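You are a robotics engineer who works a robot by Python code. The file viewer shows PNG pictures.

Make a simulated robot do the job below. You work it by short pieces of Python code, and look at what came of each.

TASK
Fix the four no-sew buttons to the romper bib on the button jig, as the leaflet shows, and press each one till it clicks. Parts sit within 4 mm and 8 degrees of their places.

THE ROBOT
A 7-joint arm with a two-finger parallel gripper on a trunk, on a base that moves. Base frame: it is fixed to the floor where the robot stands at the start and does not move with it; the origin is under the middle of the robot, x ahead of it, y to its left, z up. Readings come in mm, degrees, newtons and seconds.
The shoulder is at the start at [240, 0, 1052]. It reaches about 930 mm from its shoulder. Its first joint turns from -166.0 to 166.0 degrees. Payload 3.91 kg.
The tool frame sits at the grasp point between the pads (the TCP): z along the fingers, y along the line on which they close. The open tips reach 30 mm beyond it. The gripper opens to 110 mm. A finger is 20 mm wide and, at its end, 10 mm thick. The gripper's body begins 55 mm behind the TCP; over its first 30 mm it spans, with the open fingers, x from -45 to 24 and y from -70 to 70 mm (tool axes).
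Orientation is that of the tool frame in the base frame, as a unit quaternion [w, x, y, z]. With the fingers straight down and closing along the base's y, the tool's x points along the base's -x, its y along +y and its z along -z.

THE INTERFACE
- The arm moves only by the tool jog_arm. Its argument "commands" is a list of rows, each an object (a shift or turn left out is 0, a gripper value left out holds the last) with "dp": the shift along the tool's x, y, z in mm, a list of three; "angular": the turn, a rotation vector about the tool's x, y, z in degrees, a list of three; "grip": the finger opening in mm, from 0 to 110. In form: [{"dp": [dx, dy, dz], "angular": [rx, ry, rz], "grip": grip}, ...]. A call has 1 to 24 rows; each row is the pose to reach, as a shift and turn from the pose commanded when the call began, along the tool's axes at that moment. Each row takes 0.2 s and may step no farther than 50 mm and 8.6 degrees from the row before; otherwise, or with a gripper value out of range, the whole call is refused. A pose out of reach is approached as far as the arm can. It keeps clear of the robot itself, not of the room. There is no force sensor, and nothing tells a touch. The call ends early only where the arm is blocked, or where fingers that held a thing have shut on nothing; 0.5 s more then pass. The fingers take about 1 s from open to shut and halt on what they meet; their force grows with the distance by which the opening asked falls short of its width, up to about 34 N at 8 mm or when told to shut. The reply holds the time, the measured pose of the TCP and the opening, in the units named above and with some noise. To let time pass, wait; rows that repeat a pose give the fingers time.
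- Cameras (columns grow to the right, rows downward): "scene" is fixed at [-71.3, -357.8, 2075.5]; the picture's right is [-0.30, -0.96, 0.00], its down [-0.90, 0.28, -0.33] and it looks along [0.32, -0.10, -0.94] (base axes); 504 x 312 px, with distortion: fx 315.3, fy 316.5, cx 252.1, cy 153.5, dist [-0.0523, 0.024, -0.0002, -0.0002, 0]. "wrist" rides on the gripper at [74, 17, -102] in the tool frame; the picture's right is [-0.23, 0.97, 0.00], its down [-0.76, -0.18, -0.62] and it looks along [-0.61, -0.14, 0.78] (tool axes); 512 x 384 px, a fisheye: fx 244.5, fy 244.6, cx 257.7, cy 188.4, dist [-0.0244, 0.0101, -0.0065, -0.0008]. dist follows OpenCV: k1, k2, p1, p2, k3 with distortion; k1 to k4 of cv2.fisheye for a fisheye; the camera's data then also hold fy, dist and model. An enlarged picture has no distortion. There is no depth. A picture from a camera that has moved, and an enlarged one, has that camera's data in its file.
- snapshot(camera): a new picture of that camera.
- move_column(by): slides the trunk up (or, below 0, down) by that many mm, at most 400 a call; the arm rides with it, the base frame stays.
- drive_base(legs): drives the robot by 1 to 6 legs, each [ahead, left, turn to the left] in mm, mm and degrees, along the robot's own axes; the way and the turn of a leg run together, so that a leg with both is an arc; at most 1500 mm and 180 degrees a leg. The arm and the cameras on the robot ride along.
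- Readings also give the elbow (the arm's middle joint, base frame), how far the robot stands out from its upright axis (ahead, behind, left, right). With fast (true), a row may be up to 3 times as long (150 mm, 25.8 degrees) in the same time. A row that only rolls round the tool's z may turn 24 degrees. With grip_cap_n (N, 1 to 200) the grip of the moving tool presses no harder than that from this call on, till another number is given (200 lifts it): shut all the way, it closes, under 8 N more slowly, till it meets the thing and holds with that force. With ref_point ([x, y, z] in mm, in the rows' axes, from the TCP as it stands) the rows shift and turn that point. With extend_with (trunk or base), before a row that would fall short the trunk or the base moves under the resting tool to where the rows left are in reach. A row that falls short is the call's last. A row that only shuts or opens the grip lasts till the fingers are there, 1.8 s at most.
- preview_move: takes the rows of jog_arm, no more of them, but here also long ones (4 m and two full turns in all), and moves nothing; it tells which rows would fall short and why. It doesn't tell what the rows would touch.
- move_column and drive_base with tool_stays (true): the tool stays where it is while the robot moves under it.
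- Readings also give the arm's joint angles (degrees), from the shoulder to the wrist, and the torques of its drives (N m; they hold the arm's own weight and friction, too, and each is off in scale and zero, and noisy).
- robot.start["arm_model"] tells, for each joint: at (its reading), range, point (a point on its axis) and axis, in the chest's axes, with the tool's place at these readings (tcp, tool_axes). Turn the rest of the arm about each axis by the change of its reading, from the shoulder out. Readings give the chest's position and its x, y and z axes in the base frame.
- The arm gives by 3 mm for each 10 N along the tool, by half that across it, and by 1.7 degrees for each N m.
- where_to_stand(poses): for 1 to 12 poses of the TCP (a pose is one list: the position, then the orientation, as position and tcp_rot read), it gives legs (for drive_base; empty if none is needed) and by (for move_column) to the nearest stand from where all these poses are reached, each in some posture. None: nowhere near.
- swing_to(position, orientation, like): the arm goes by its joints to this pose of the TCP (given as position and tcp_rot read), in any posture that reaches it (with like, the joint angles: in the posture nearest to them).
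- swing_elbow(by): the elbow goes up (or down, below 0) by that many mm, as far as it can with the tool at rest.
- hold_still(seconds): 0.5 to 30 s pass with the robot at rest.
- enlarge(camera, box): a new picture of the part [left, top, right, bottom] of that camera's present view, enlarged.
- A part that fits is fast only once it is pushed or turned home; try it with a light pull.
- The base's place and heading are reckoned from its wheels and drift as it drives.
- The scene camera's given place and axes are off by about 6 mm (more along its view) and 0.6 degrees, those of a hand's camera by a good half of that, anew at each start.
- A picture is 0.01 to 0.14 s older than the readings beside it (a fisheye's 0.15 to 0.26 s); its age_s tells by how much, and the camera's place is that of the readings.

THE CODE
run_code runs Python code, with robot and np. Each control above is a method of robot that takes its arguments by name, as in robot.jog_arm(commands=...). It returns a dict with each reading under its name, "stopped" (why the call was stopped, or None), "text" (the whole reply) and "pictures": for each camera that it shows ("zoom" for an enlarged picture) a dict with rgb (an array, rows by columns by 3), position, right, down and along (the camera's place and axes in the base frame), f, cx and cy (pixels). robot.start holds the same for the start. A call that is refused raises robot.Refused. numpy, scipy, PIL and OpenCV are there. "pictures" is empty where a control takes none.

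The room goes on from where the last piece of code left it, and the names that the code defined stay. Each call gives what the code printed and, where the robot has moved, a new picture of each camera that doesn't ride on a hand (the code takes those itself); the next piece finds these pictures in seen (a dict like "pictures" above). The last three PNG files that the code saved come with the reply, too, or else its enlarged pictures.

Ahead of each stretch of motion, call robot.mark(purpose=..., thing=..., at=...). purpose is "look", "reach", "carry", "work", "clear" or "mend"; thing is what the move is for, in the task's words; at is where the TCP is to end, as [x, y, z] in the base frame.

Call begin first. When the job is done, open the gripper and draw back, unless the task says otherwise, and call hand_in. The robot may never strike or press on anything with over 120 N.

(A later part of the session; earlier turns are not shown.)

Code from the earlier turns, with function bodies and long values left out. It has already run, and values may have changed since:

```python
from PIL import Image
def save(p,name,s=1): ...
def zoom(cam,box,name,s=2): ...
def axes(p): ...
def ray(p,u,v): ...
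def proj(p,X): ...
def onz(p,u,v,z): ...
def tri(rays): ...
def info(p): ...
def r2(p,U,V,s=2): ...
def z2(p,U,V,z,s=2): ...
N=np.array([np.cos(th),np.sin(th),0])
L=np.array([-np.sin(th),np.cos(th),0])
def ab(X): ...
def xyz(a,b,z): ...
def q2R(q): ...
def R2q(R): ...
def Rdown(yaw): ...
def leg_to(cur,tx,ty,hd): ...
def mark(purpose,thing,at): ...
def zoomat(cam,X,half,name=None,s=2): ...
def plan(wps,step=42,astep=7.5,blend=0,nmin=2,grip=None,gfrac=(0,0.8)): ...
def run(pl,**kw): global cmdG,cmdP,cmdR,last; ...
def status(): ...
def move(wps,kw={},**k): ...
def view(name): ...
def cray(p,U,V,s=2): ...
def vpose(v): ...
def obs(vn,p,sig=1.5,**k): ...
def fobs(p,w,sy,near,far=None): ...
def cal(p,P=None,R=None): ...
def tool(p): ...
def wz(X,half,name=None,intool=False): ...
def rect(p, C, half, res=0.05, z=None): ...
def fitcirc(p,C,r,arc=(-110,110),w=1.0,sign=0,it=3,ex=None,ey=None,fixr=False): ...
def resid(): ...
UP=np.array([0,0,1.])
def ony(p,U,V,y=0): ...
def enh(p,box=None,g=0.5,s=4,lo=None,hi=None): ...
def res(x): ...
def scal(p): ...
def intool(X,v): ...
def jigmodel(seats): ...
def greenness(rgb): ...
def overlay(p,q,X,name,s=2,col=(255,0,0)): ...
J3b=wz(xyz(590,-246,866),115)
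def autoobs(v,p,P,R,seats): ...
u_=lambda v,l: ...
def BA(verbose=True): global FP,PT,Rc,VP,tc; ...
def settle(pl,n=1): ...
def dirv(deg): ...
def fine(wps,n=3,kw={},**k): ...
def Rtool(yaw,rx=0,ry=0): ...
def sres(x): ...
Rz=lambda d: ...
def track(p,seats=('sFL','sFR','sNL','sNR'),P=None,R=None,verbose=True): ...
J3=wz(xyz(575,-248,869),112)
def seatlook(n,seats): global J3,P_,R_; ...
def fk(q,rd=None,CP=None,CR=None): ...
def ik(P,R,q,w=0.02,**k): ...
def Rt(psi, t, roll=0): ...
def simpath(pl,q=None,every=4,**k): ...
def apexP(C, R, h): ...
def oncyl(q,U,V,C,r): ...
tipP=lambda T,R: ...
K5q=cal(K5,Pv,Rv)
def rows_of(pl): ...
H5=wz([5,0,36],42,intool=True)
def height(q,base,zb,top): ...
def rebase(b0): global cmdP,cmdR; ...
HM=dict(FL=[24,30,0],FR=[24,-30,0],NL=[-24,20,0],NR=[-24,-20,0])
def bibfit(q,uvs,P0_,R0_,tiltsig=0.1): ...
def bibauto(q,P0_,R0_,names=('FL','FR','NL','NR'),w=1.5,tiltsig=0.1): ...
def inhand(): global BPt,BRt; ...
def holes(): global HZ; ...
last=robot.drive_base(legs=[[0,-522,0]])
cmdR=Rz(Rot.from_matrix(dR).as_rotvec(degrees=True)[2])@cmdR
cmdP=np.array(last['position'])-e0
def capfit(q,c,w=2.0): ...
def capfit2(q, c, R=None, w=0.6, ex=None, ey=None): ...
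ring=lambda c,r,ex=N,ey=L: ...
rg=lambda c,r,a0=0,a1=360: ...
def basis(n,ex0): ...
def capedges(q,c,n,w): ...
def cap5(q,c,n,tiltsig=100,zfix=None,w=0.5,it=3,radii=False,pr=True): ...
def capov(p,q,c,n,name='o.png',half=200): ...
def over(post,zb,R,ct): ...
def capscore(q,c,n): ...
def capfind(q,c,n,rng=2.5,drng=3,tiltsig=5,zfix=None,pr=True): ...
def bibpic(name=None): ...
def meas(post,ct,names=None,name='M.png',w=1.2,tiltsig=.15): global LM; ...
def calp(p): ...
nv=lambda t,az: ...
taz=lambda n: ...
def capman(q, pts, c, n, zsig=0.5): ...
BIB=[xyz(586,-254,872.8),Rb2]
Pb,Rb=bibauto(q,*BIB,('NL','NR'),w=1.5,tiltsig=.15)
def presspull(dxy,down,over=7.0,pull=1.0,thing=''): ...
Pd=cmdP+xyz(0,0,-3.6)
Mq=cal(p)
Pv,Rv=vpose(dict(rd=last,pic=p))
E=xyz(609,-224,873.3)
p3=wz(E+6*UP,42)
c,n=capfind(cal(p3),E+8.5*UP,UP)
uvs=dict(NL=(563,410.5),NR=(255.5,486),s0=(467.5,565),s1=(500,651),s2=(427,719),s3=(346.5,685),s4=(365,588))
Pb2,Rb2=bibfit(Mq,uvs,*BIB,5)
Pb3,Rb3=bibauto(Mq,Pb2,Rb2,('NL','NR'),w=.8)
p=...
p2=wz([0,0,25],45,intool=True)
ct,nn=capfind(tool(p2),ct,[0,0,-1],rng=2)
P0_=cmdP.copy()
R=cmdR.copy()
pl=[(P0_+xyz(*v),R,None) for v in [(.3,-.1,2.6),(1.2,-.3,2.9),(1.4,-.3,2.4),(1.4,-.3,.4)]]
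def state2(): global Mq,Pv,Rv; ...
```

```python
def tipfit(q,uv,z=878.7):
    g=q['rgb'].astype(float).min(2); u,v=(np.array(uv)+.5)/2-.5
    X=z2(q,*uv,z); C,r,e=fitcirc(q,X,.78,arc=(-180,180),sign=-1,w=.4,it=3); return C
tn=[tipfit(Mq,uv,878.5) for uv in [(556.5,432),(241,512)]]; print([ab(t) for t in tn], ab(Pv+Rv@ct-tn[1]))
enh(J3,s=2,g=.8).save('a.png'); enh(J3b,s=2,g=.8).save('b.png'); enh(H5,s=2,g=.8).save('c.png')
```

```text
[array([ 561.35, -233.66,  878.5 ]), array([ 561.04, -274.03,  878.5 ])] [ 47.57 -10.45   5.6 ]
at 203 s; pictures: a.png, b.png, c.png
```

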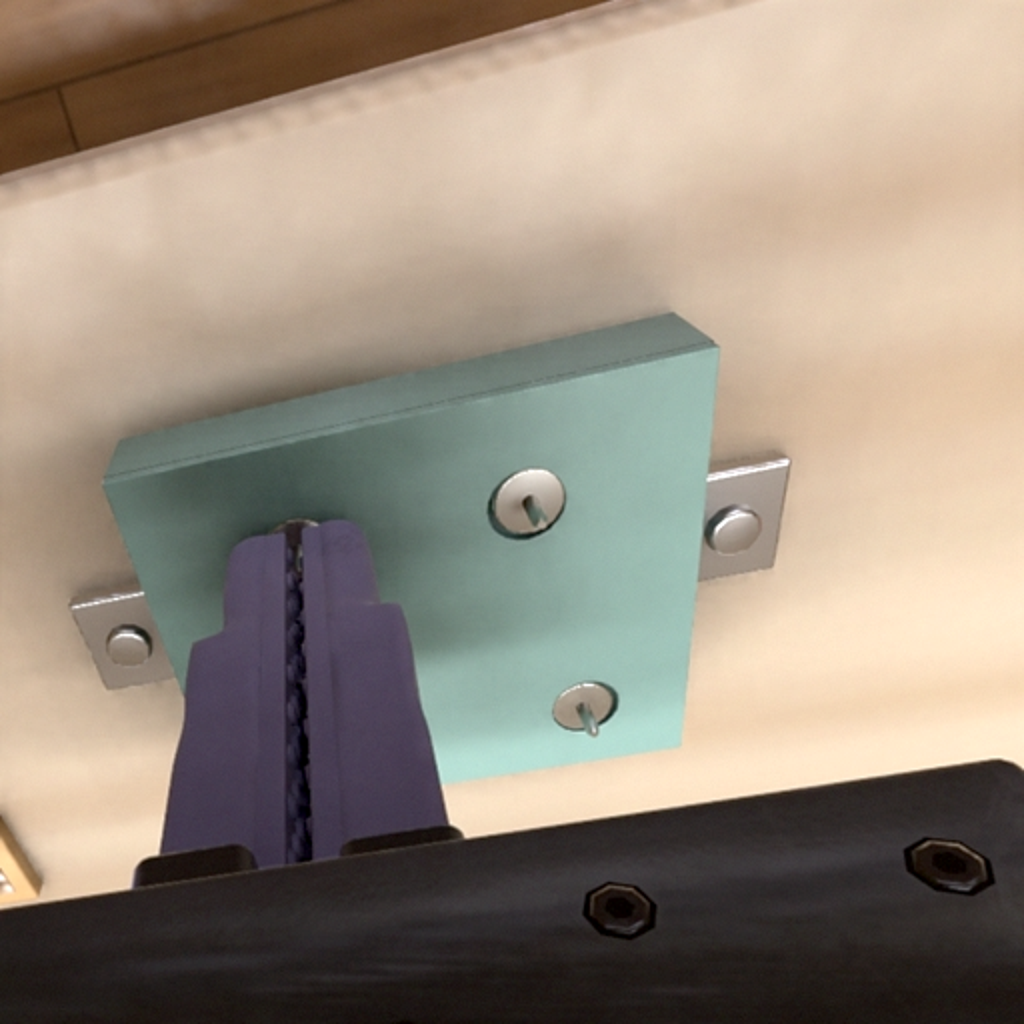

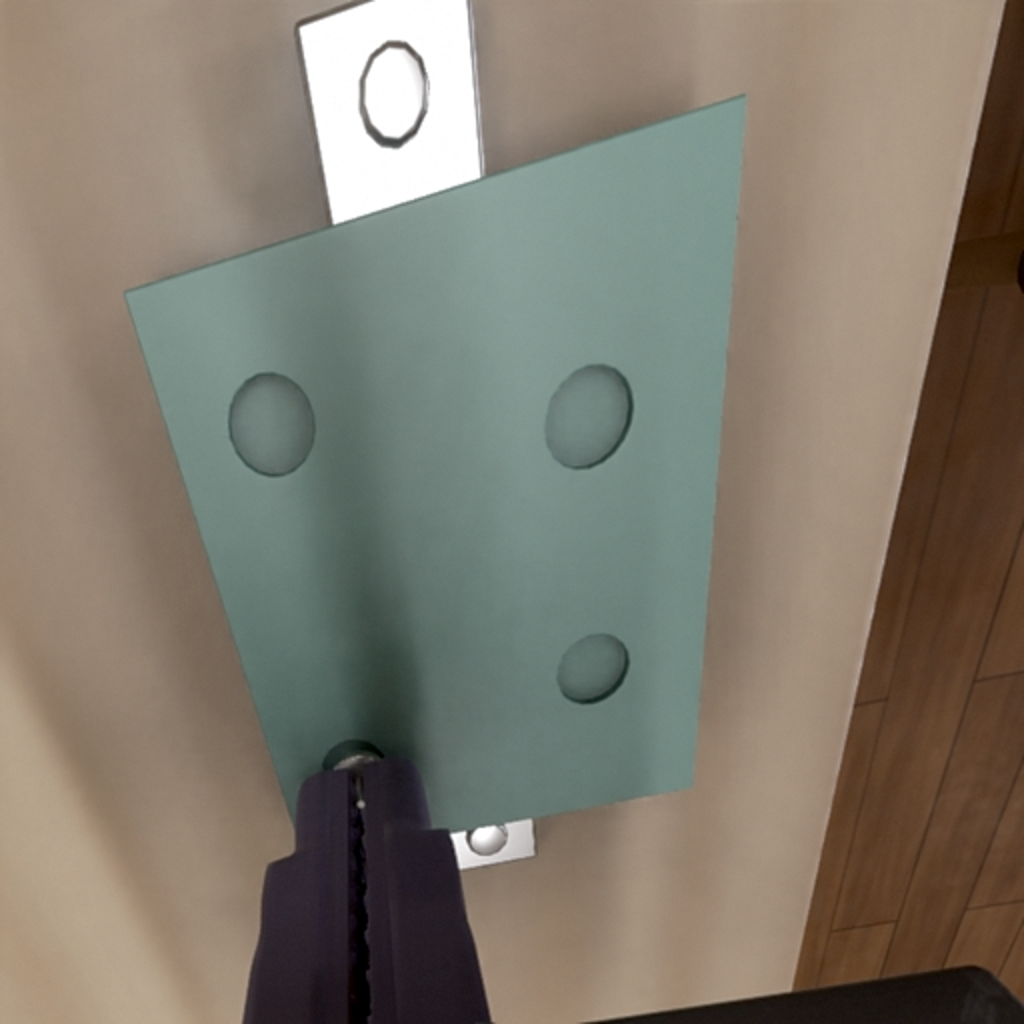

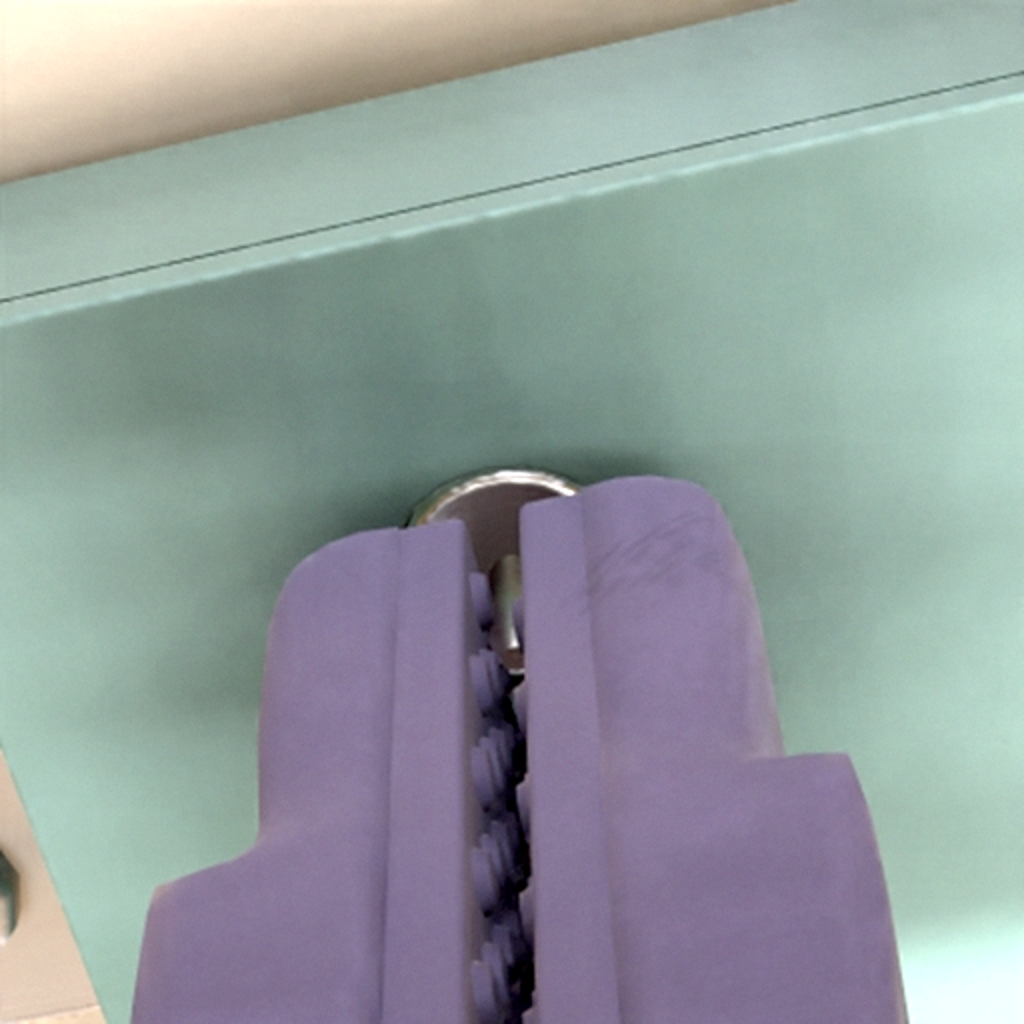

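```python
P0_=cmdP.copy(); R=cmdR.copy()
pl=[(P0_+xyz(*v),R,None) for v in [(0,0,2.7),(.4,.15,2.7),(.8,.3,2.6),(1.1,.35,2.4),(1.0,.35,1.2),(.7,.3,0)]]
run(settle(pl,2)); state2()
```

```text
t 204.3 cmd [ 611.84 -283.82  904.84] meas-cmd [-1.42  0.36  1.36] rot [ 0.1  -0.5   0.33] grip 17.6 q [-83.8, 94.3, 82.2, 127.3, 82.1, 93.2, 135.6] tq [-0.83, 12.4, -7.02, 0.19, -0.41, 0.21, -0.05] col [-567.0, 115.0]
cap [ 406.79 -508.17  882.21] n [-0. -0.  1.] tilt [0.1 0. ] pts 343 med 0.021
FL cap [ 611.4  -223.41  882.21] (0.1, -141.2)
held cap top [ 609.3  -283.97  882.05]
at 204 s; pictures: scene, M.png
```

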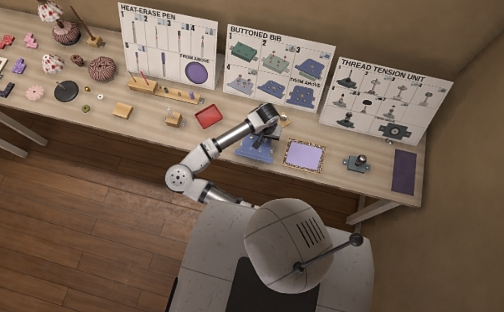

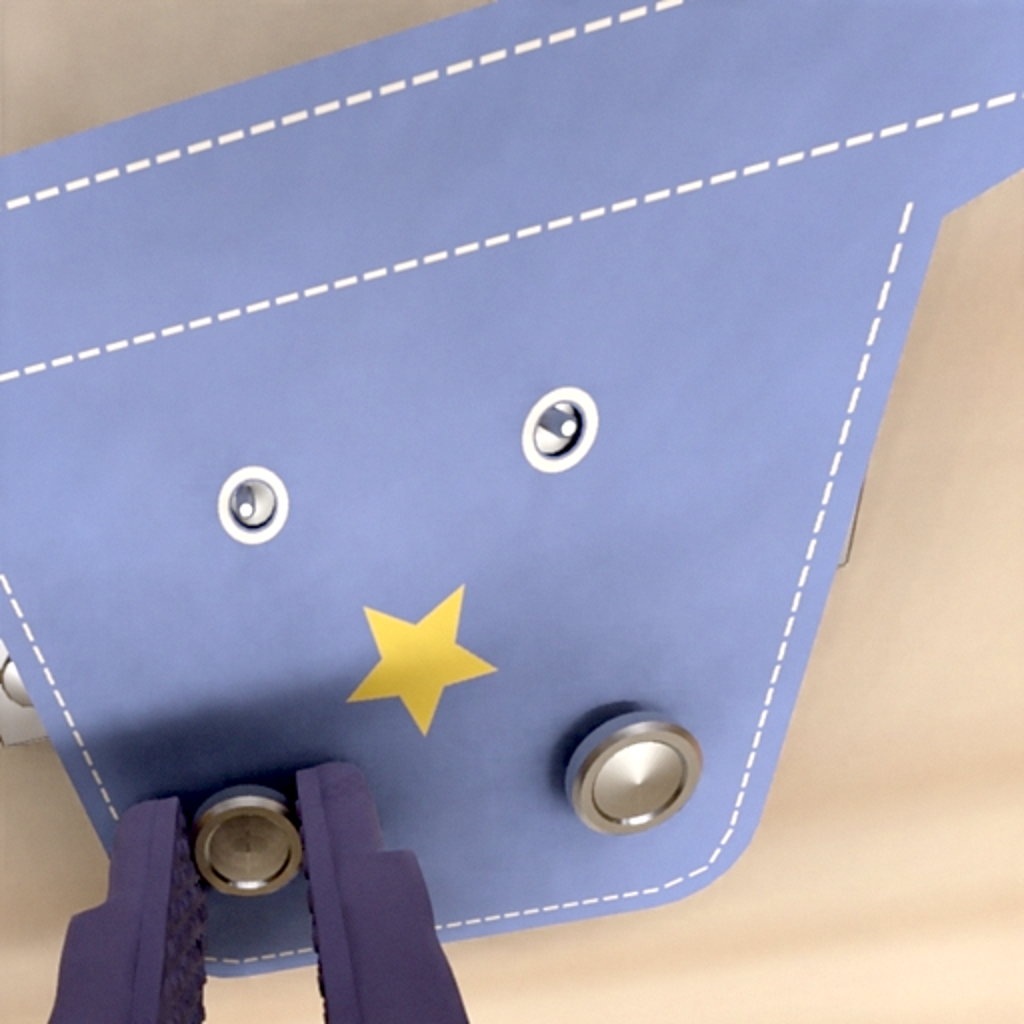

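```python
from scipy.optimize import differential_evolution
def cappts(c,n):
    e1,e2,n=basis(np.array(n,float),N+.01*L); t=np.radians(np.arange(0,360,7.5))[:,None]; D=np.cos(t)*e1+np.sin(t)*e2
    return np.vstack([c-dz*n+r*D for r,dz in [(8.58,0),(9.59,1.1),(9.59,4.8),(7.2,6.2),(4.8,7.5),(4.8,10)]]+[[c-10*n]])
def boxd(X,lo,hi):
    d=np.maximum(lo-X,X-hi); return np.linalg.norm(np.maximum(d,0),axis=1)+np.minimum(d.max(1),0)
def graspeval(x,c3,n3,c4,afoot,zb,gap=1.5,full=False):
    psi,t,rho,cx,cz=x; R=Rtool(psi,rho,-t)
    X=cappts(c3,n3); Y=X@R[:,1]; pl_,pr_=X[Y.argmax()],X[Y.argmin()]; w=Y.max()-Y.min(); mid=(pl_+pr_)/2
    P=mid-R@np.array([cx,0,cz]); tl,tr=R.T@(pl_-P),R.T@(pr_-P)
    marg=min(10-abs(tl[0]),10-abs(tr[0]),30-tl[2],30-tr[2]); ang=np.degrees(np.arccos(w/np.linalg.norm(pl_-pr_)))
    h=w/2+gap; cor=[]
    for s in (1,-1):
        for xx in (-9.8,9.8):
            for yy,zz in [(-gap,30),(7,30),(10,27),(10,12),(15.5,12),(16,-10)]: cor.append([xx,s*(h+yy),zz])
    W=P+np.array(cor)@R.T
    cb=W[:,2].min()-zb; cl=(0.883*(afoot-W@N)+0.469*(W[:,2]-zb-2)).min()
    X4=(cappts(c4,-UP)-P)@R
    c4c=min(boxd(X4,np.array([-10,-h-9,-30]),np.array([10,-w/2,30])).min(),boxd(X4,np.array([-10,-h-15.5,-30]),np.array([10,-w/2,12])).min())
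    if full: return dict(P=P,R=R,w=w,marg=marg,ang=ang,bench=cb,leaf=cl,cap4=c4c,ntool=R.T@n3,tl=tl,tr=tr)
    return marg,ang,cb,cl,c4c
c3=xyz(738.9,-778.9,860.2); n3=nv(60.6,137.8); c4=xyz(739.1,-799.3,849.5)
for amax in (8,14,20,26):
    def f(x):
        m,a,cb,cl,c4c=graspeval(x,c3,n3,c4,749,849.5); return -min(m-1,cb,cl,c4c+.5)+max(0,a-amax)
    s=differential_evolution(f,[(-60,40),(0,65),(-35,35),(-10,10),(15,30)],seed=1,maxiter=60,popsize=15,tol=1e-3,polish=False)
    r=graspeval(s.x,c3,n3,c4,749,849.5,full=True); print(amax,s.x.round(1),{k:np.round(v,2).tolist() for k,v in r.items() if k not in 'PR'})
```

```text
8 [-13.9   1.1  15.2  -6.8  27.8] {'w': 19.43, 'marg': 2.2, 'ang': 5.88, 'bench': 2.0, 'leaf': 1.2, 'cap4': 0.71, 'ntool': [0.76, 0.27, -0.6], 'tl': [-7.8, 9.72, 27.79], 'tr': [-5.8, -9.72, 27.74]}
14 [-27.2  62.    4.6   7.1  28.1] {'w': 19.52, 'marg': 1.86, 'ang': 1.95, 'bench': 4.53, 'leaf': 0.89, 'cap4': 0.37, 'ntool': [-0.05, 0.19, -0.98], 'tl': [6.76, 9.76, 28.11], 'tr': [7.42, -9.76, 28.14]}
20 [-13.7   0.5  15.3  -6.7  27.8] {'w': 19.42, 'marg': 2.22, 'ang': 6.05, 'bench': 2.17, 'leaf': 1.2, 'cap4': 0.71, 'ntool': [0.76, 0.27, -0.59], 'tl': [-7.77, 9.71, 27.78], 'tr': [-5.72, -9.71, 27.77]}
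26 [-26.6  63.2   5.6   7.5  28.1] {'w': 19.5, 'marg': 1.87, 'ang': 3.15, 'bench': 4.58, 'leaf': 0.88, 'cap4': 0.37, 'ntool': [-0.08, 0.19, -0.98], 'tl': [6.97, 9.75, 28.12], 'tr': [8.04, -9.75, 28.13]}
at 204 s; pictures: none, as the robot has not moved
```

```python
KN=xyz(605,-668,940)
for t in (20,30,40,48,55):
  for pmin in (-40,-15):
    def f(x):
        m,a,cb,cl,c4c=graspeval(x,c3,n3,c4,749,849.5); return -min(m-1,cb,cl,c4c+.5)+max(0,a-16)
    s=differential_evolution(f,[(pmin,20),(t,t+.01),(-25,25),(-10,10),(15,30)],seed=1,maxiter=50,popsize=12,tol=1e-3,polish=False)
    r=graspeval(s.x,c3,n3,c4,749,849.5,full=True); print(s.x.round(1),{k:np.round(v,2).tolist() for k,v in r.items() if k not in ('P','R','w')},'knob',(r['R'].T@(KN-r['P'])).round(0))
```

```text
[-29.4  20.   -2.6  -7.8  28.2] {'marg': 1.74, 'ang': 2.49, 'bench': 0.74, 'leaf': 0.74, 'cap4': 0.24, 'ntool': [0.63, 0.21, -0.74], 'tl': [-8.26, 9.76, 28.2], 'tr': [-7.41, -9.76, 28.26]} knob [ 128.   35. -106.]
[-14.8  20.    9.3  -3.8  27.9] {'marg': 0.82, 'ang': 7.76, 'bench': -0.18, 'leaf': -0.18, 'cap4': -0.68, 'ntool': [0.54, 0.32, -0.78], 'tl': [-4.22, 9.68, 29.18], 'tr': [-3.33, -9.68, 26.7]} knob [ 115.   60. -113.]
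[-29.6  30.    0.2  -6.2  28.7] {'marg': 1.06, 'ang': 3.12, 'bench': 0.06, 'leaf': 0.06, 'cap4': -0.44, 'ntool': [0.49, 0.19, -0.85], 'tl': [-5.74, 9.75, 28.94], 'tr': [-6.68, -9.75, 28.44]} knob [ 104.   30. -129.]
[-14.8  30.    8.6  -1.4  28.2] {'marg': 0.44, 'ang': 8.34, 'bench': -0.57, 'leaf': -0.56, 'cap4': -1.02, 'ntool': [0.4, 0.32, -0.86], 'tl': [-1.56, 9.66, 29.56], 'tr': [-1.24, -9.66, 26.75]} knob [  92.   61. -131.]
[-28.4  40.   -1.2  -2.5  28.9] {'marg': 1.08, 'ang': 4.01, 'bench': 0.08, 'leaf': 0.08, 'cap4': -0.31, 'ntool': [0.34, 0.22, -0.92], 'tl': [-3.2, 9.74, 28.92], 'tr': [-1.83, -9.74, 28.83]} knob [  78.   36. -144.]
[ 8.5 40.  21.2  9.  26.5] {'marg': 0.81, 'ang': 16.0, 'bench': -0.19, 'leaf': -0.19, 'cap4': 2.42, 'ntool': [-0.03, 0.45, -0.89], 'tl': [8.83, 9.39, 29.19], 'tr': [9.17, -9.39, 23.82]} knob [  20.   93. -144.]
[-33.7  48.   -6.6   1.8  28.6] {'marg': 1.29, 'ang': 3.59, 'bench': 0.36, 'leaf': 0.3, 'cap4': -0.2, 'ntool': [0.23, 0.18, -0.96], 'tl': [2.44, 9.75, 28.71], 'tr': [1.22, -9.75, 28.53]} knob [  61.   28. -154.]
[ 3.  48.  16.6  8.5 25.8] {'marg': 1.5, 'ang': 16.0, 'bench': 0.5, 'leaf': 0.5, 'cap4': 0.32, 'ntool': [-0.07, 0.45, -0.89], 'tl': [8.47, 9.39, 28.5], 'tr': [8.48, -9.39, 23.12]} knob [  12.   91. -146.]
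[-33.4  55.   -4.8   7.9  28.1] {'marg': 1.74, 'ang': 2.06, 'bench': 5.14, 'leaf': 0.74, 'cap4': 0.24, 'ntool': [0.1, 0.17, -0.98], 'tl': [8.26, 9.76, 28.03], 'tr': [7.6, -9.76, 28.26]} knob [  43.   26. -161.]
[ 2.5 55.  16.1  8.  25.8] {'marg': 1.56, 'ang': 16.0, 'bench': 0.56, 'leaf': 2.53, 'cap4': 0.08, 'ntool': [-0.17, 0.45, -0.88], 'tl': [8.44, 9.39, 28.44], 'tr': [7.54, -9.39, 23.13]} knob [  -8.   91. -145.]
at 204 s; pictures: none, as the robot has not moved
```

```python
x3=[-16,2,13,-6.6,27.6]; r=graspeval(x3,c3,n3,c4,749,849.5,full=True); print({k:np.round(v,2).tolist() for k,v in r.items() if k not in ('P','R')})
R=r['R']; Pg=r['P']; Ph=Pg-24*R[:,2]
pl0=plan([(cmdP+45*UP,cmdR),(xyz(630,-360,975),Rtool(-3,2,0)),(xyz(705,-680,995),Rtool(-14,11,-2)),(Ph-35*R[:,2],R),(Ph,R)],blend=22,grip=23,gfrac=(.5,1))
simpath(pl0)
mark('clear','second button cap',cmdP+40*UP)
run([(cmdP,cmdR,27.)]+pl0[:2])
mark('mend','third button cap',Pg)
run(settle(pl0[2:],3))
p=wz((c3+c4)/2,60); enh(p,s=2,g=.7).save('C3.png'); C3=p; C3q=cal(p); Pv,Rv=vpose(dict(rd=last,pic=p))
zoom('scene',[232,125,282,168],'S.png')
```

```text
{'w': 19.48, 'marg': 2.0, 'ang': 4.43, 'bench': 2.25, 'leaf': 0.68, 'cap4': 0.04, 'ntool': [0.76, 0.26, -0.59], 'tl': [-7.24, 9.74, 28.0], 'tr': [-5.96, -9.74, 27.2]}
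0 [-83.  95.  81. 126.  81.  94. 136.] 0.0 elbow [ 332.  -58. 1089.]
4 [-68. 101.  75. 123.  71.  94. 126.] 0.0 elbow [ 418.  -97. 1128.]
8 [-45. 103.  77. 113.  70.  90. 118.] 0.0 elbow [ 526. -191. 1140.]
12 [-22. 102.  82.  95.  73.  86. 119.] 0.0 elbow [ 591. -316. 1134.]
16 [-10.  96.  88.  84.  79.  80. 122.] 0.0 elbow [ 610. -384. 1091.]
t 205.6 cmd [ 613.22 -289.64  939.93] meas-cmd [ 0.04 -0.05 -0.73] rot [ 0.1  -0.5   0.33] grip 26.5 q [-82.8, 96.7, 77.9, 126.0, 77.6, 95.4, 135.0] tq [-0.4, 12.92, -7.19, -0.79, 0.06, -0.16, -0.06] col [-567.0, 115.0]
t 209.3 cmd [ 735.92 -767.21  908.77] meas-cmd [-1.95  0.07  0.93] rot [ 0.13 -0.09  0.23] grip 22.5 q [-10.0, 96.0, 88.2, 83.7, 79.3, 80.1, 121.7] tq [-1.5, 19.24, -8.66, 0.08, -0.05, -0.4, -0.08] col [-567.0, 115.0]
at 209 s; pictures: scene, C3.png, S.png
```

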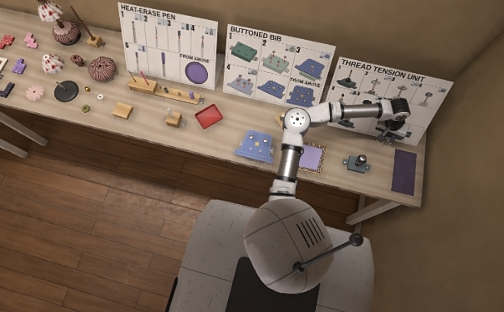

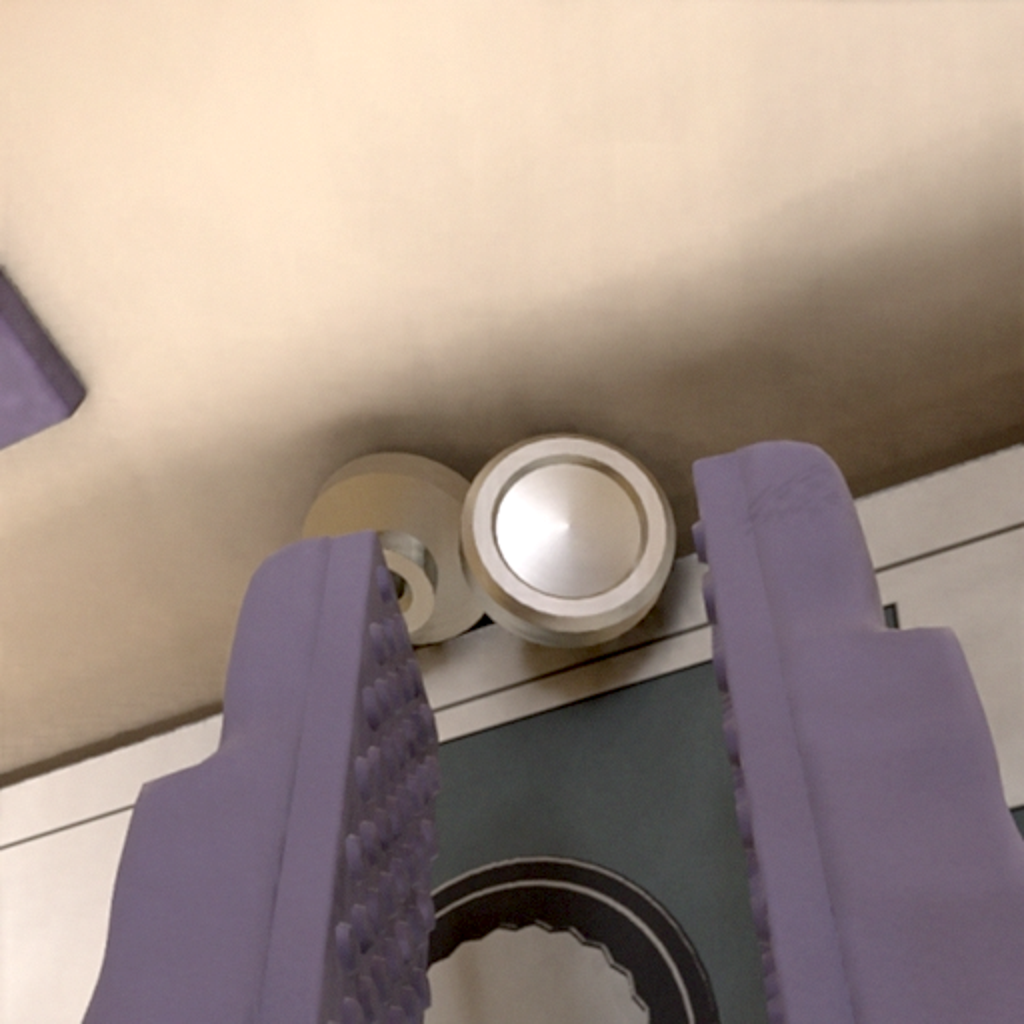

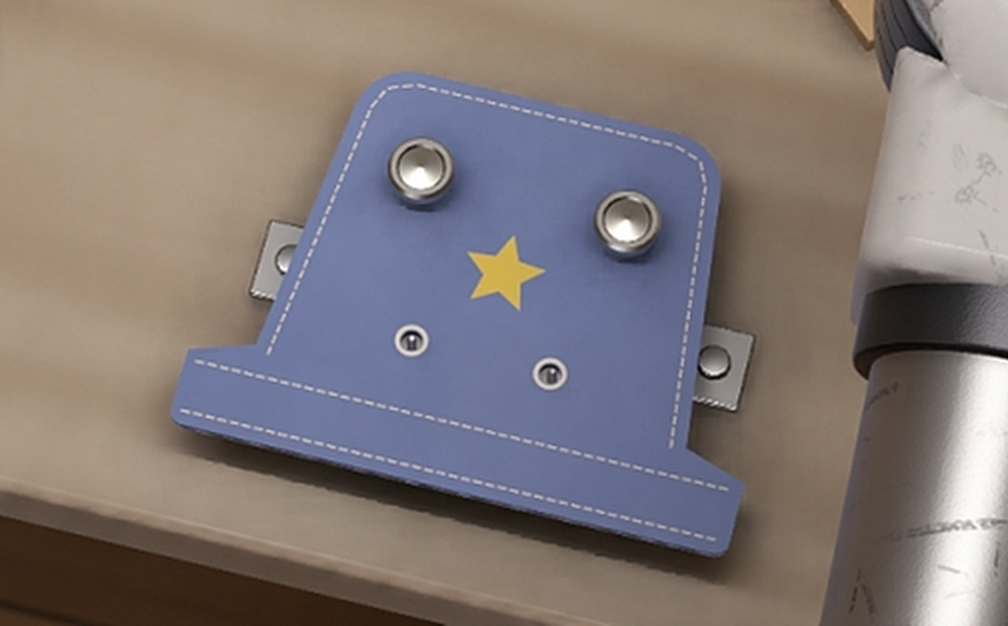

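```python
q=C3q; c3m,n3m=capfind(q,z2(q,568,528,860),n3,rng=1.5); print(ab(c3m),taz(n3m)); capov(C3,q,c3m,n3m)
# use K5 (other viewpoint) for triangulation, aligned on cap 3
c3k,n3k=cap5(K5q,xyz(743.69,-776.89,858.48),n3,w=.4); sh=c3m-c3k; print('shift',ab(sh))
Kq=dict(K5q); Kq['position']=np.array(K5q['position'])+sh
def plane(q,u1,u2):
    o,d1=r2(q,*u1); _,d2=r2(q,*u2); n=np.cross(d1,d2); return n/np.linalg.norm(n),o
def line_at(b,pls):
    A=np.array([n for n,o in pls]+[L]); return np.linalg.solve(A,[n@o for n,o in pls]+[b])
for nm,A_,B_ in [('foot',((0,791),(1023,444)),((0,538),(1023,307))),('line',((0,851),(1023,528)),((0,439),(1023,203)))]:
    print(nm,[ab(line_at(b,[plane(q,*A_),plane(Kq,*B_)])) for b in (-760,-800)])
zb=c3m[2]-10.7; print('bench',zb)
c4m=z2(Kq,678,532,zb+4.78); c4m,_,_=fitcirc(Kq,c4m,9.59,arc=(-180,180),w=.6); c4m[2]=zb; print(ab(c4m))
overlay(C3,q,np.vstack([ring(c4m+4.78*UP,9.59),ring(c4m+10*UP,4.8)]),'b.png')
```

```text
cap [  225.24 -1049.96   859.18] n [-0.24  0.84  0.49] tilt [0.  0.5] pts 337 med 0.011
[ 737.26 -780.77  859.18] (60.6, 137.3)
cap [  232.76 -1049.98   858.48] n [-0.25  0.83  0.49] tilt [-0. -0.] pts 220 med 0.021
shift [-6.43 -3.88  0.7 ]
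foot [array([ 746.49, -760.  ,  855.08]), array([ 746.46, -800.  ,  854.28])]
line [array([ 748.34, -760.  ,  864.93]), array([ 748.51, -800.  ,  863.71])]
bench 848.4834282558678
[ 737.42 -801.11  848.48]
at 209 s; pictures: o.png, b.png
```

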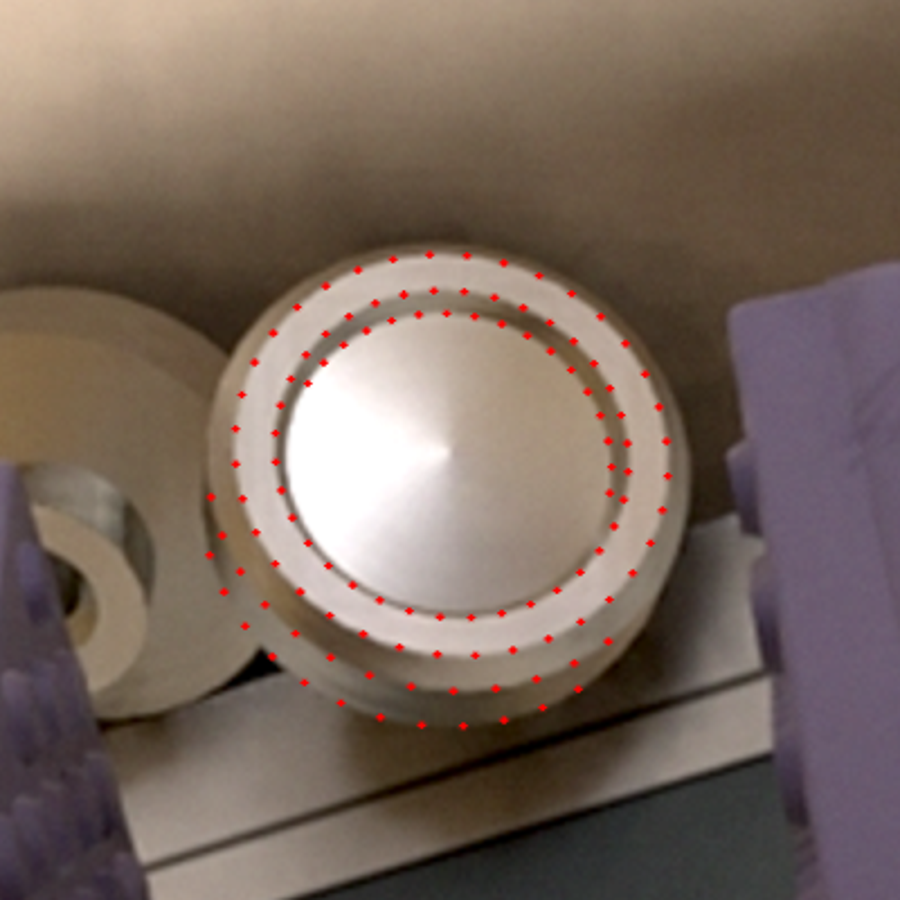

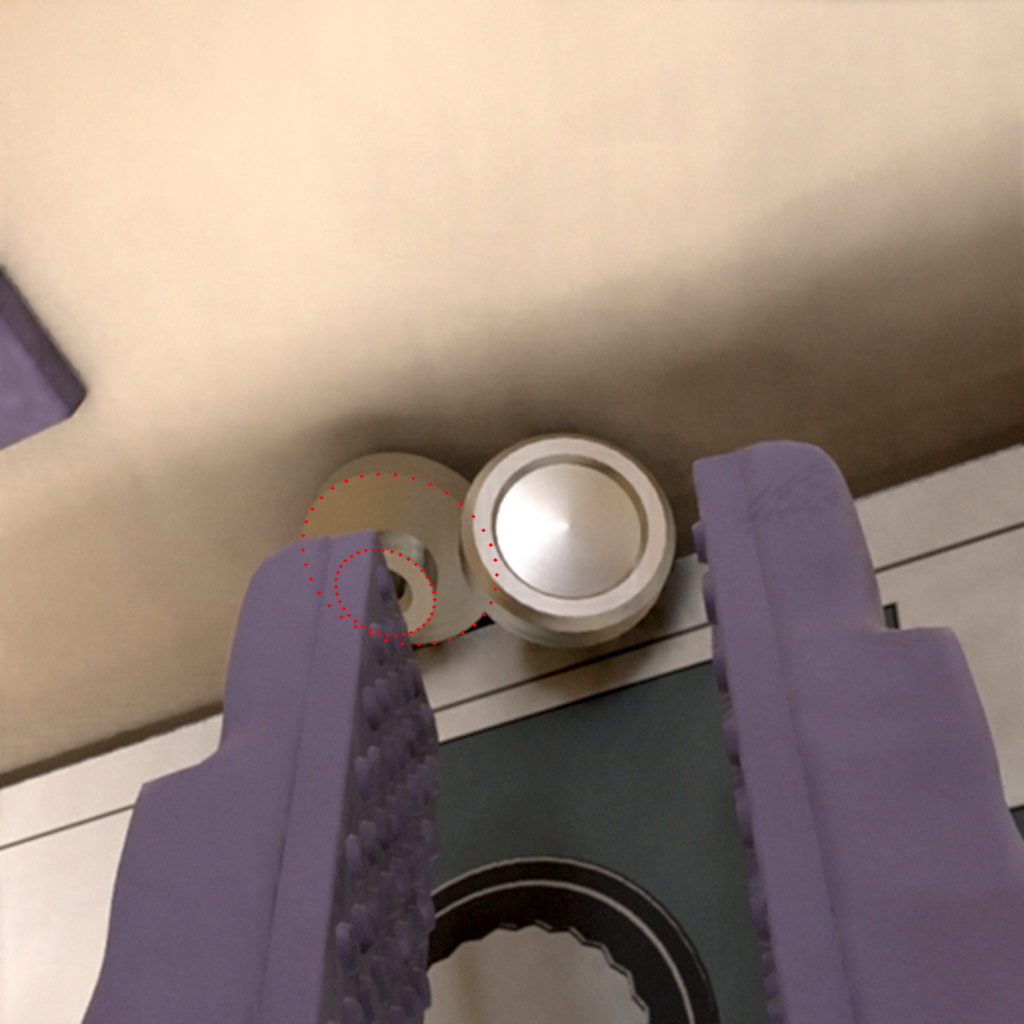

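```python
Sx=zoom('scene',[360,85,440,150],'S.png')
p0=robot.snapshot(camera='wrist')['pictures']['wrist']; enh(p0,s=2,g=.7).save('a.png'); Wf=cal(p0)
sp=robot.snapshot(camera='scene')['pictures']['scene']; s0=robot.start['pictures']['scene']
A=np.vstack([s0['rgb'][40:170,300:480],sp['rgb'][40:170,300:480]]); Image.fromarray(A).resize((900,1300),Image.BICUBIC).save('b.png')
```

```text
at 209 s; pictures: S.png, a.png, b.png
```

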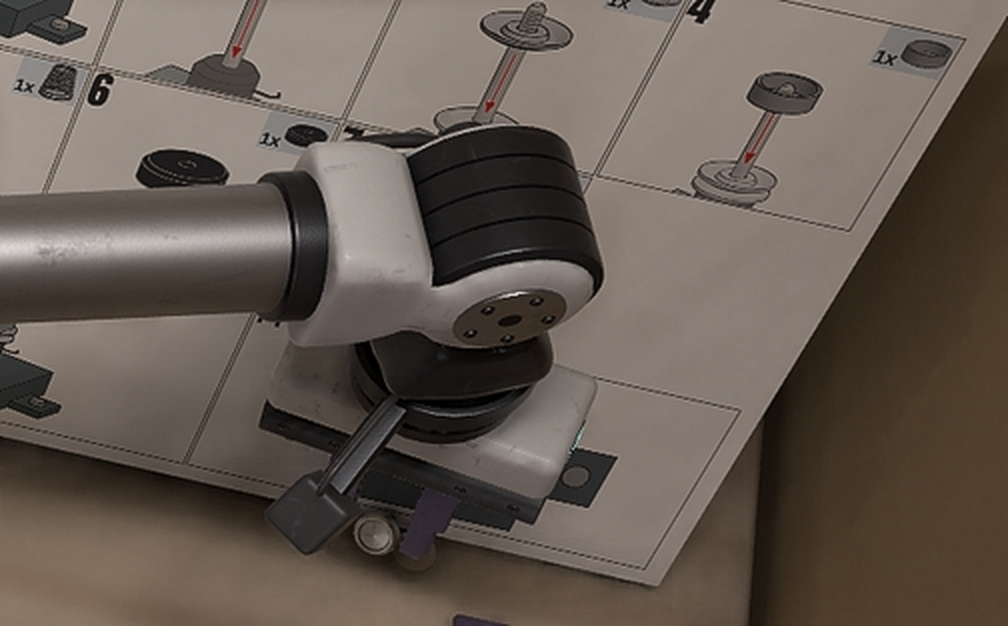

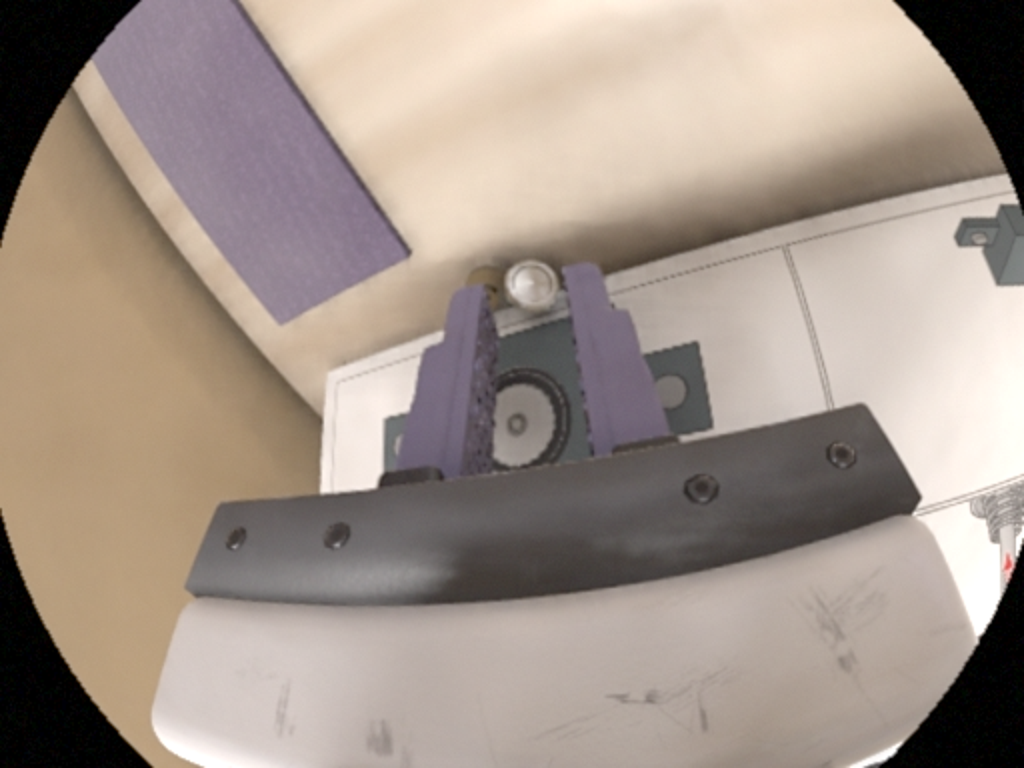

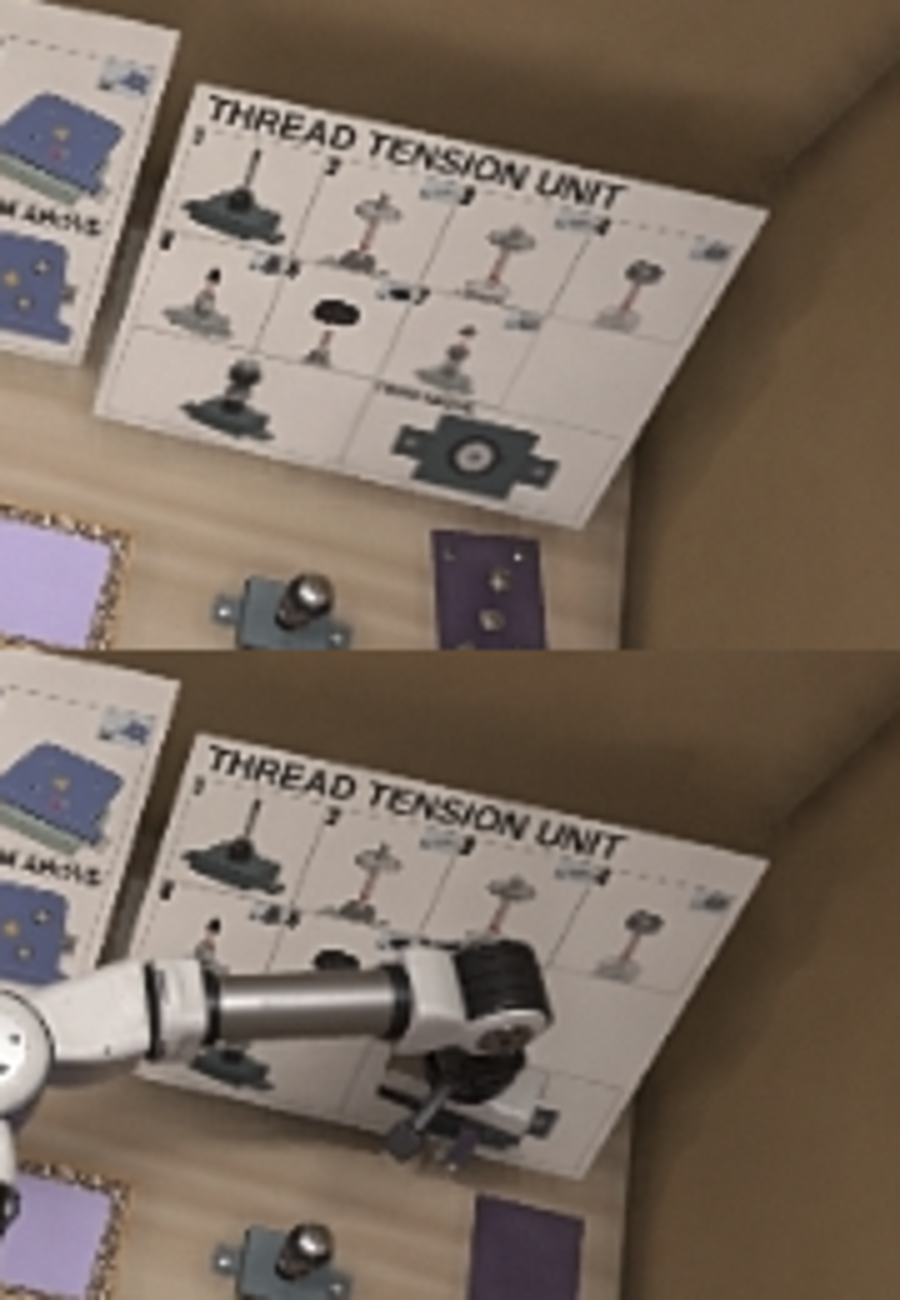

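```python
qs=scal(s0); f5=lambda u,v:(300+(u+.5)/5-.5,40+(v+.5)/5-.5)
BL=onz(qs,*f5(95,412),853); BR=onz(qs,*f5(582,529),853); print(ab(BL),ab(BR))
for B_,uv in ((BL,(198,85)),(BR,(769,212))):
    o,d=ray(qs,*f5(*uv)); X=o+d*((B_-o)@L)/(d@L); D=ab(X-B_); print(ab(X),D[0]/D[2])
for z in (1100,1130,1160,1190): print(z,np.linalg.norm(onz(qs,*f5(198,85),z)-onz(qs,*f5(769,212),z)),np.linalg.norm(BL-BR),ab(onz(qs,*f5(769,212),z)))
X0=z2(Wf,786,246,862); o,d=r2(Wf,831,410); X=o+d*((X0-o)@L)/(d@L); D=ab(X-X0); print(ab(X0),ab(X),D[0]/D[2])
# two-view: picture corners seen in both scene and wrist
qx=scal(Sx); qx['position']=np.array(qx['position'])+xyz(-5.5,-3.5,0)
for uw,us in [((329,371),(657,586)),((338,379),(648,568)),((786,246),(186,463))]:
    X,e=tri([r2(Wf,*uw),r2(qx,*us)]); print(ab(X),e)
# gripper body outline in the scene picture
box=np.array([[x,y,z] for x in (-45,-24,24) for y in (-70,0,70) for z in (-55,-85)])
overlay(Sx,qx,Pv+box@Rv.T,'a.png')
```

```text
[ 759.37 -481.86  853.  ] [ 754.68 -902.49  853.  ]
[ 908.53 -481.86 1109.83] 0.5807693333361936
[ 905.03 -902.49 1111.71] 0.5811786434047572
1100 425.99246571550276 420.6560758993235 [ 914.42 -909.25 1100.  ]
1130 412.94875828441104 420.6560758993235 [ 890.37 -891.92 1130.  ]
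1160 399.9050508533195 420.6560758993235 [ 866.32 -874.59 1160.  ]
1190 386.8613434222277 420.6560758993235 [ 842.27 -857.27 1190.  ]
[ 750.6 -694.9  862. ] [ 783.15 -694.9   903.18] 0.7904443992773951
[ 744.93 -905.09  854.6 ] [1.2236420862219763, 1.2236420862214172]
[ 749.57 -898.64  858.88] [1.9186476865502906, 1.91864768655049]
[ 750.03 -695.07  863.23] [0.13578117036775864, 0.13578117036748574]
at 209 s; pictures: a.png
```

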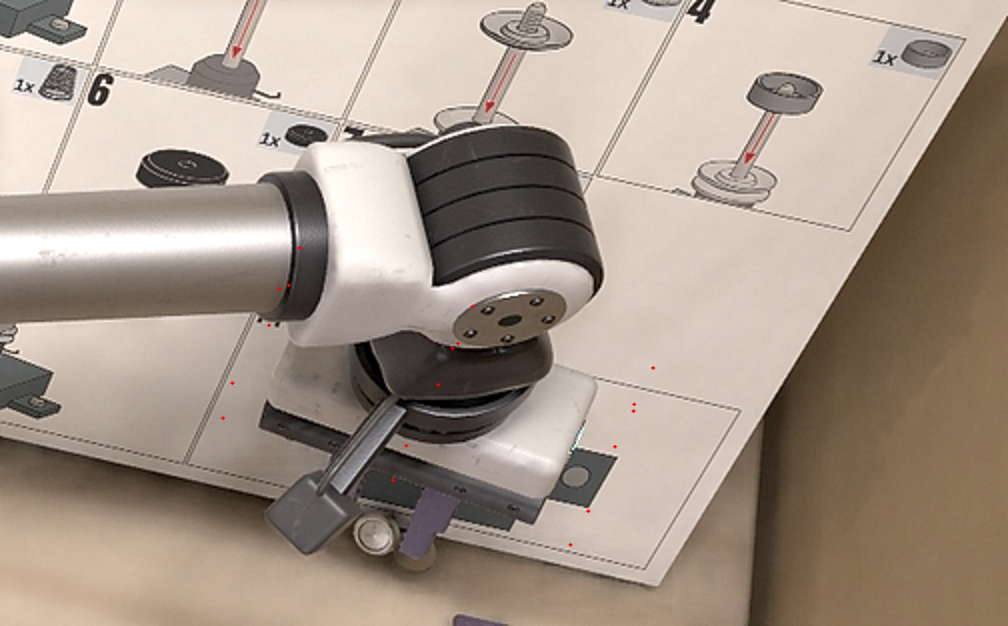

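```python
def leafd(W): return (0.866*(747.5-W@N)+0.5*(W[:,2]-856)).min()
bodyp=np.array([[x,y,z] for x in (-45,24) for y in (-58,58) for z in (-55,-85)])
def ge(x,gap=1.4):
    r=graspeval(x,c3m,n3m,c4m,749,zb,gap=gap,full=True); h=r['w']/2+gap
    cor=np.array([[xx,s*(h+yy),zz] for s in (1,-1) for xx in (-9.8,9.8) for yy,zz in [(0,30),(6,30),(9.5,26),(10,12),(15.5,12),(16,-10)]])
    r['leaf']=leafd(r['P']+cor@r['R'].T); r['body']=leafd(r['P']+bodyp@r['R'].T); return r
for bnds in ([(-40,20),(0,25),(-25,30),(-10,10),(15,30)],[(-8,20),(0,25),(-25,30),(-10,10),(15,30)],[(-3,20),(0,25),(-25,30),(-10,10),(15,30)]):
    def f(x):
        r=ge(x); return -min(r['marg']-1,r['bench'],r['leaf'],r['cap4']+.3,(r['body']-2)/2)+max(0,r['ang']-18)
    s=differential_evolution(f,bnds,seed=2,maxiter=70,popsize=14,tol=1e-3,polish=False)
    r=ge(s.x); print(s.x.round(1),{k:np.round(v,2).tolist() for k,v in r.items() if k not in ('P','R')})
```

```text
[-3.2  0.9 16.1 -6.3 27.3] {'w': 19.04, 'marg': 1.71, 'ang': 12.92, 'bench': 1.44, 'leaf': 0.7, 'cap4': 0.41, 'ntool': [0.66, 0.4, -0.64], 'tl': [-8.29, 9.52, 28.29], 'tr': [-4.4, -9.52, 26.29], 'body': 3.67}
[-3.2  0.7 16.1 -6.3 27.3] {'w': 19.04, 'marg': 1.71, 'ang': 12.96, 'bench': 1.49, 'leaf': 0.71, 'cap4': 0.41, 'ntool': [0.66, 0.4, -0.63], 'tl': [-8.29, 9.52, 28.29], 'tr': [-4.39, -9.52, 26.29], 'body': 3.47}
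[-0.9  0.  18.  -6.5 26.8] {'w': 19.06, 'marg': 1.64, 'ang': 12.71, 'bench': 0.64, 'leaf': 0.92, 'cap4': 0.34, 'ntool': [0.65, 0.4, -0.65], 'tl': [-7.99, 9.53, 28.36], 'tr': [-5.1, -9.53, 25.19], 'body': 3.61}
at 209 s; pictures: none, as the robot has not moved
```

```python
x3=[-4,2.0,15.5,-6.2,27.3]; r=ge(x3); print({k:np.round(v,2).tolist() for k,v in r.items() if k not in ('P','R')})
Rg=r['R']; ctar=Rg.T@(c3m-r['P']); print(ctar)
bias=(Pv-cmdP)*.7; dR=Rv@cmdR.T
R=dR.T@Rg; Pg=r['P']-bias
fine([(Pg-8*R[:,2],R)],step=10,astep=6,n=2)
p=wz(c3m,50); enh(p,s=2,g=.7).save('C3.png'); c,n=capfind(tool(p),ctar+[0,0,8],Rg.T@n3m); print(c-ctar)
```

```text
{'w': 19.07, 'marg': 1.57, 'ang': 12.55, 'bench': 1.32, 'leaf': 0.47, 'cap4': 0.26, 'ntool': [0.66, 0.39, -0.64], 'tl': [-7.99, 9.53, 28.43], 'tr': [-4.41, -9.53, 26.17], 'body': 4.89}
[-4.26  1.16 25.41]
t 210.8 cmd [ 733.76 -772.08  891.07] meas-cmd [-1.93  0.36  2.93] rot [ 0.21 -0.43  0.41] grip 22.5 q [-11.5, 95.1, 89.7, 87.4, 82.4, 75.0, 107.3] tq [-0.25, 17.82, -9.19, -0.1, -0.06, -0.41, 0.02] col [-567.0, 115.0]
cap [-4.99  0.79 35.94] n [ 0.65  0.39 -0.65] tilt [0.2 0.2] pts 338 med 0.019
[-0.73 -0.37 10.53]
at 211 s; pictures: scene, C3.png
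```

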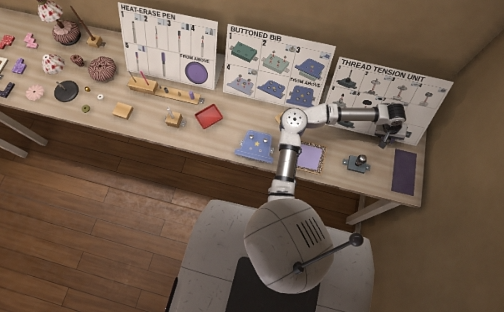

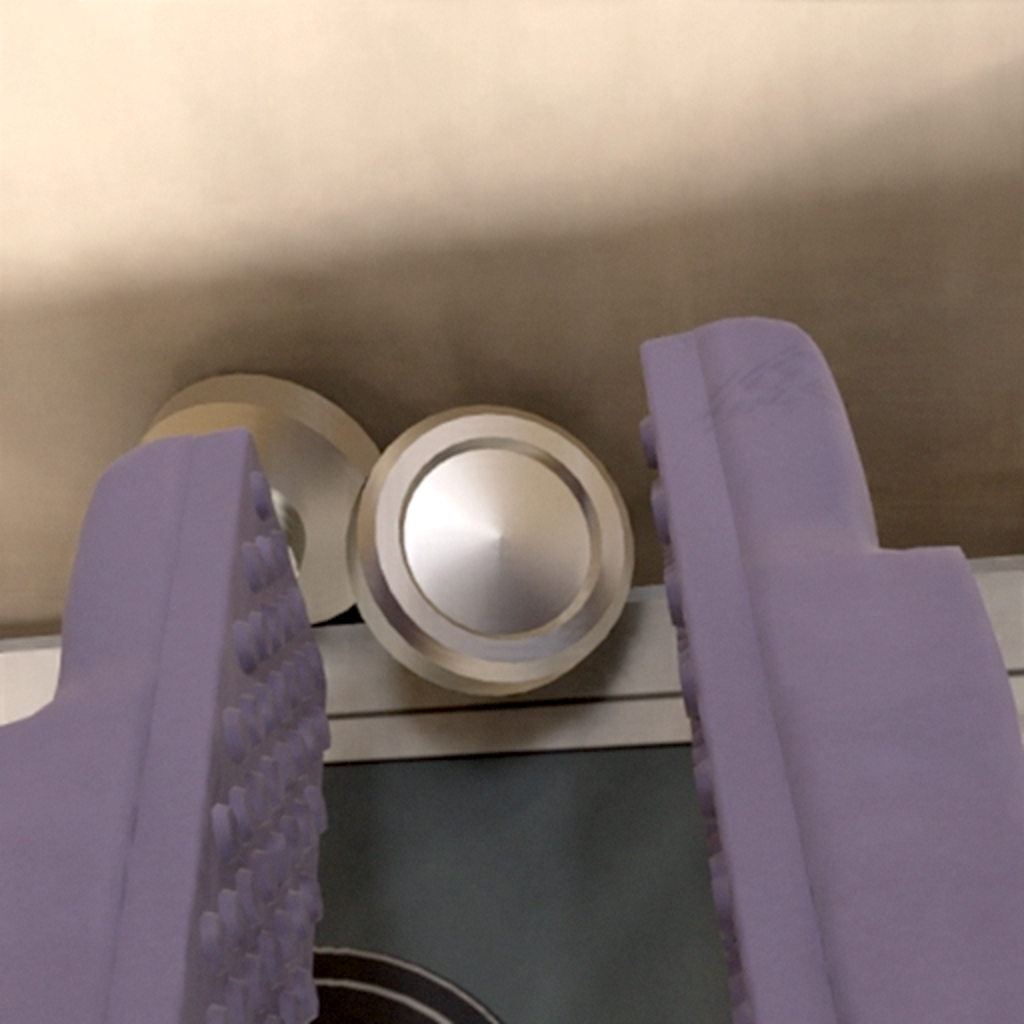

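```python
fine([(cmdP+cmdR@np.array([-.5,-.2,9.8]),cmdR)],step=5,n=2)
p=wz(c3m,50); enh(p,s=2,g=.7).save('C3.png'); c,n=capfind(tool(p),ctar+[0,0,.5],n); print(c-ctar)
```

```text
t 212.1 cmd [ 734.38 -774.9   881.69] meas-cmd [-0.21  0.28  4.31] rot [ 0.21 -0.43  0.41] grip 22.5 q [-11.1, 94.5, 90.3, 87.0, 83.0, 74.4, 107.4] tq [-0.39, 17.89, -8.01, 0.26, -0.1, -0.5, -0.09] col [-567.0, 115.0]
cap [-4.61  1.   26.9 ] n [ 0.66  0.39 -0.65] tilt [ 0.1 -0.1] pts 302 med 0.02
[-0.35 -0.16  1.5 ]
at 212 s; pictures: scene, C3.png
```

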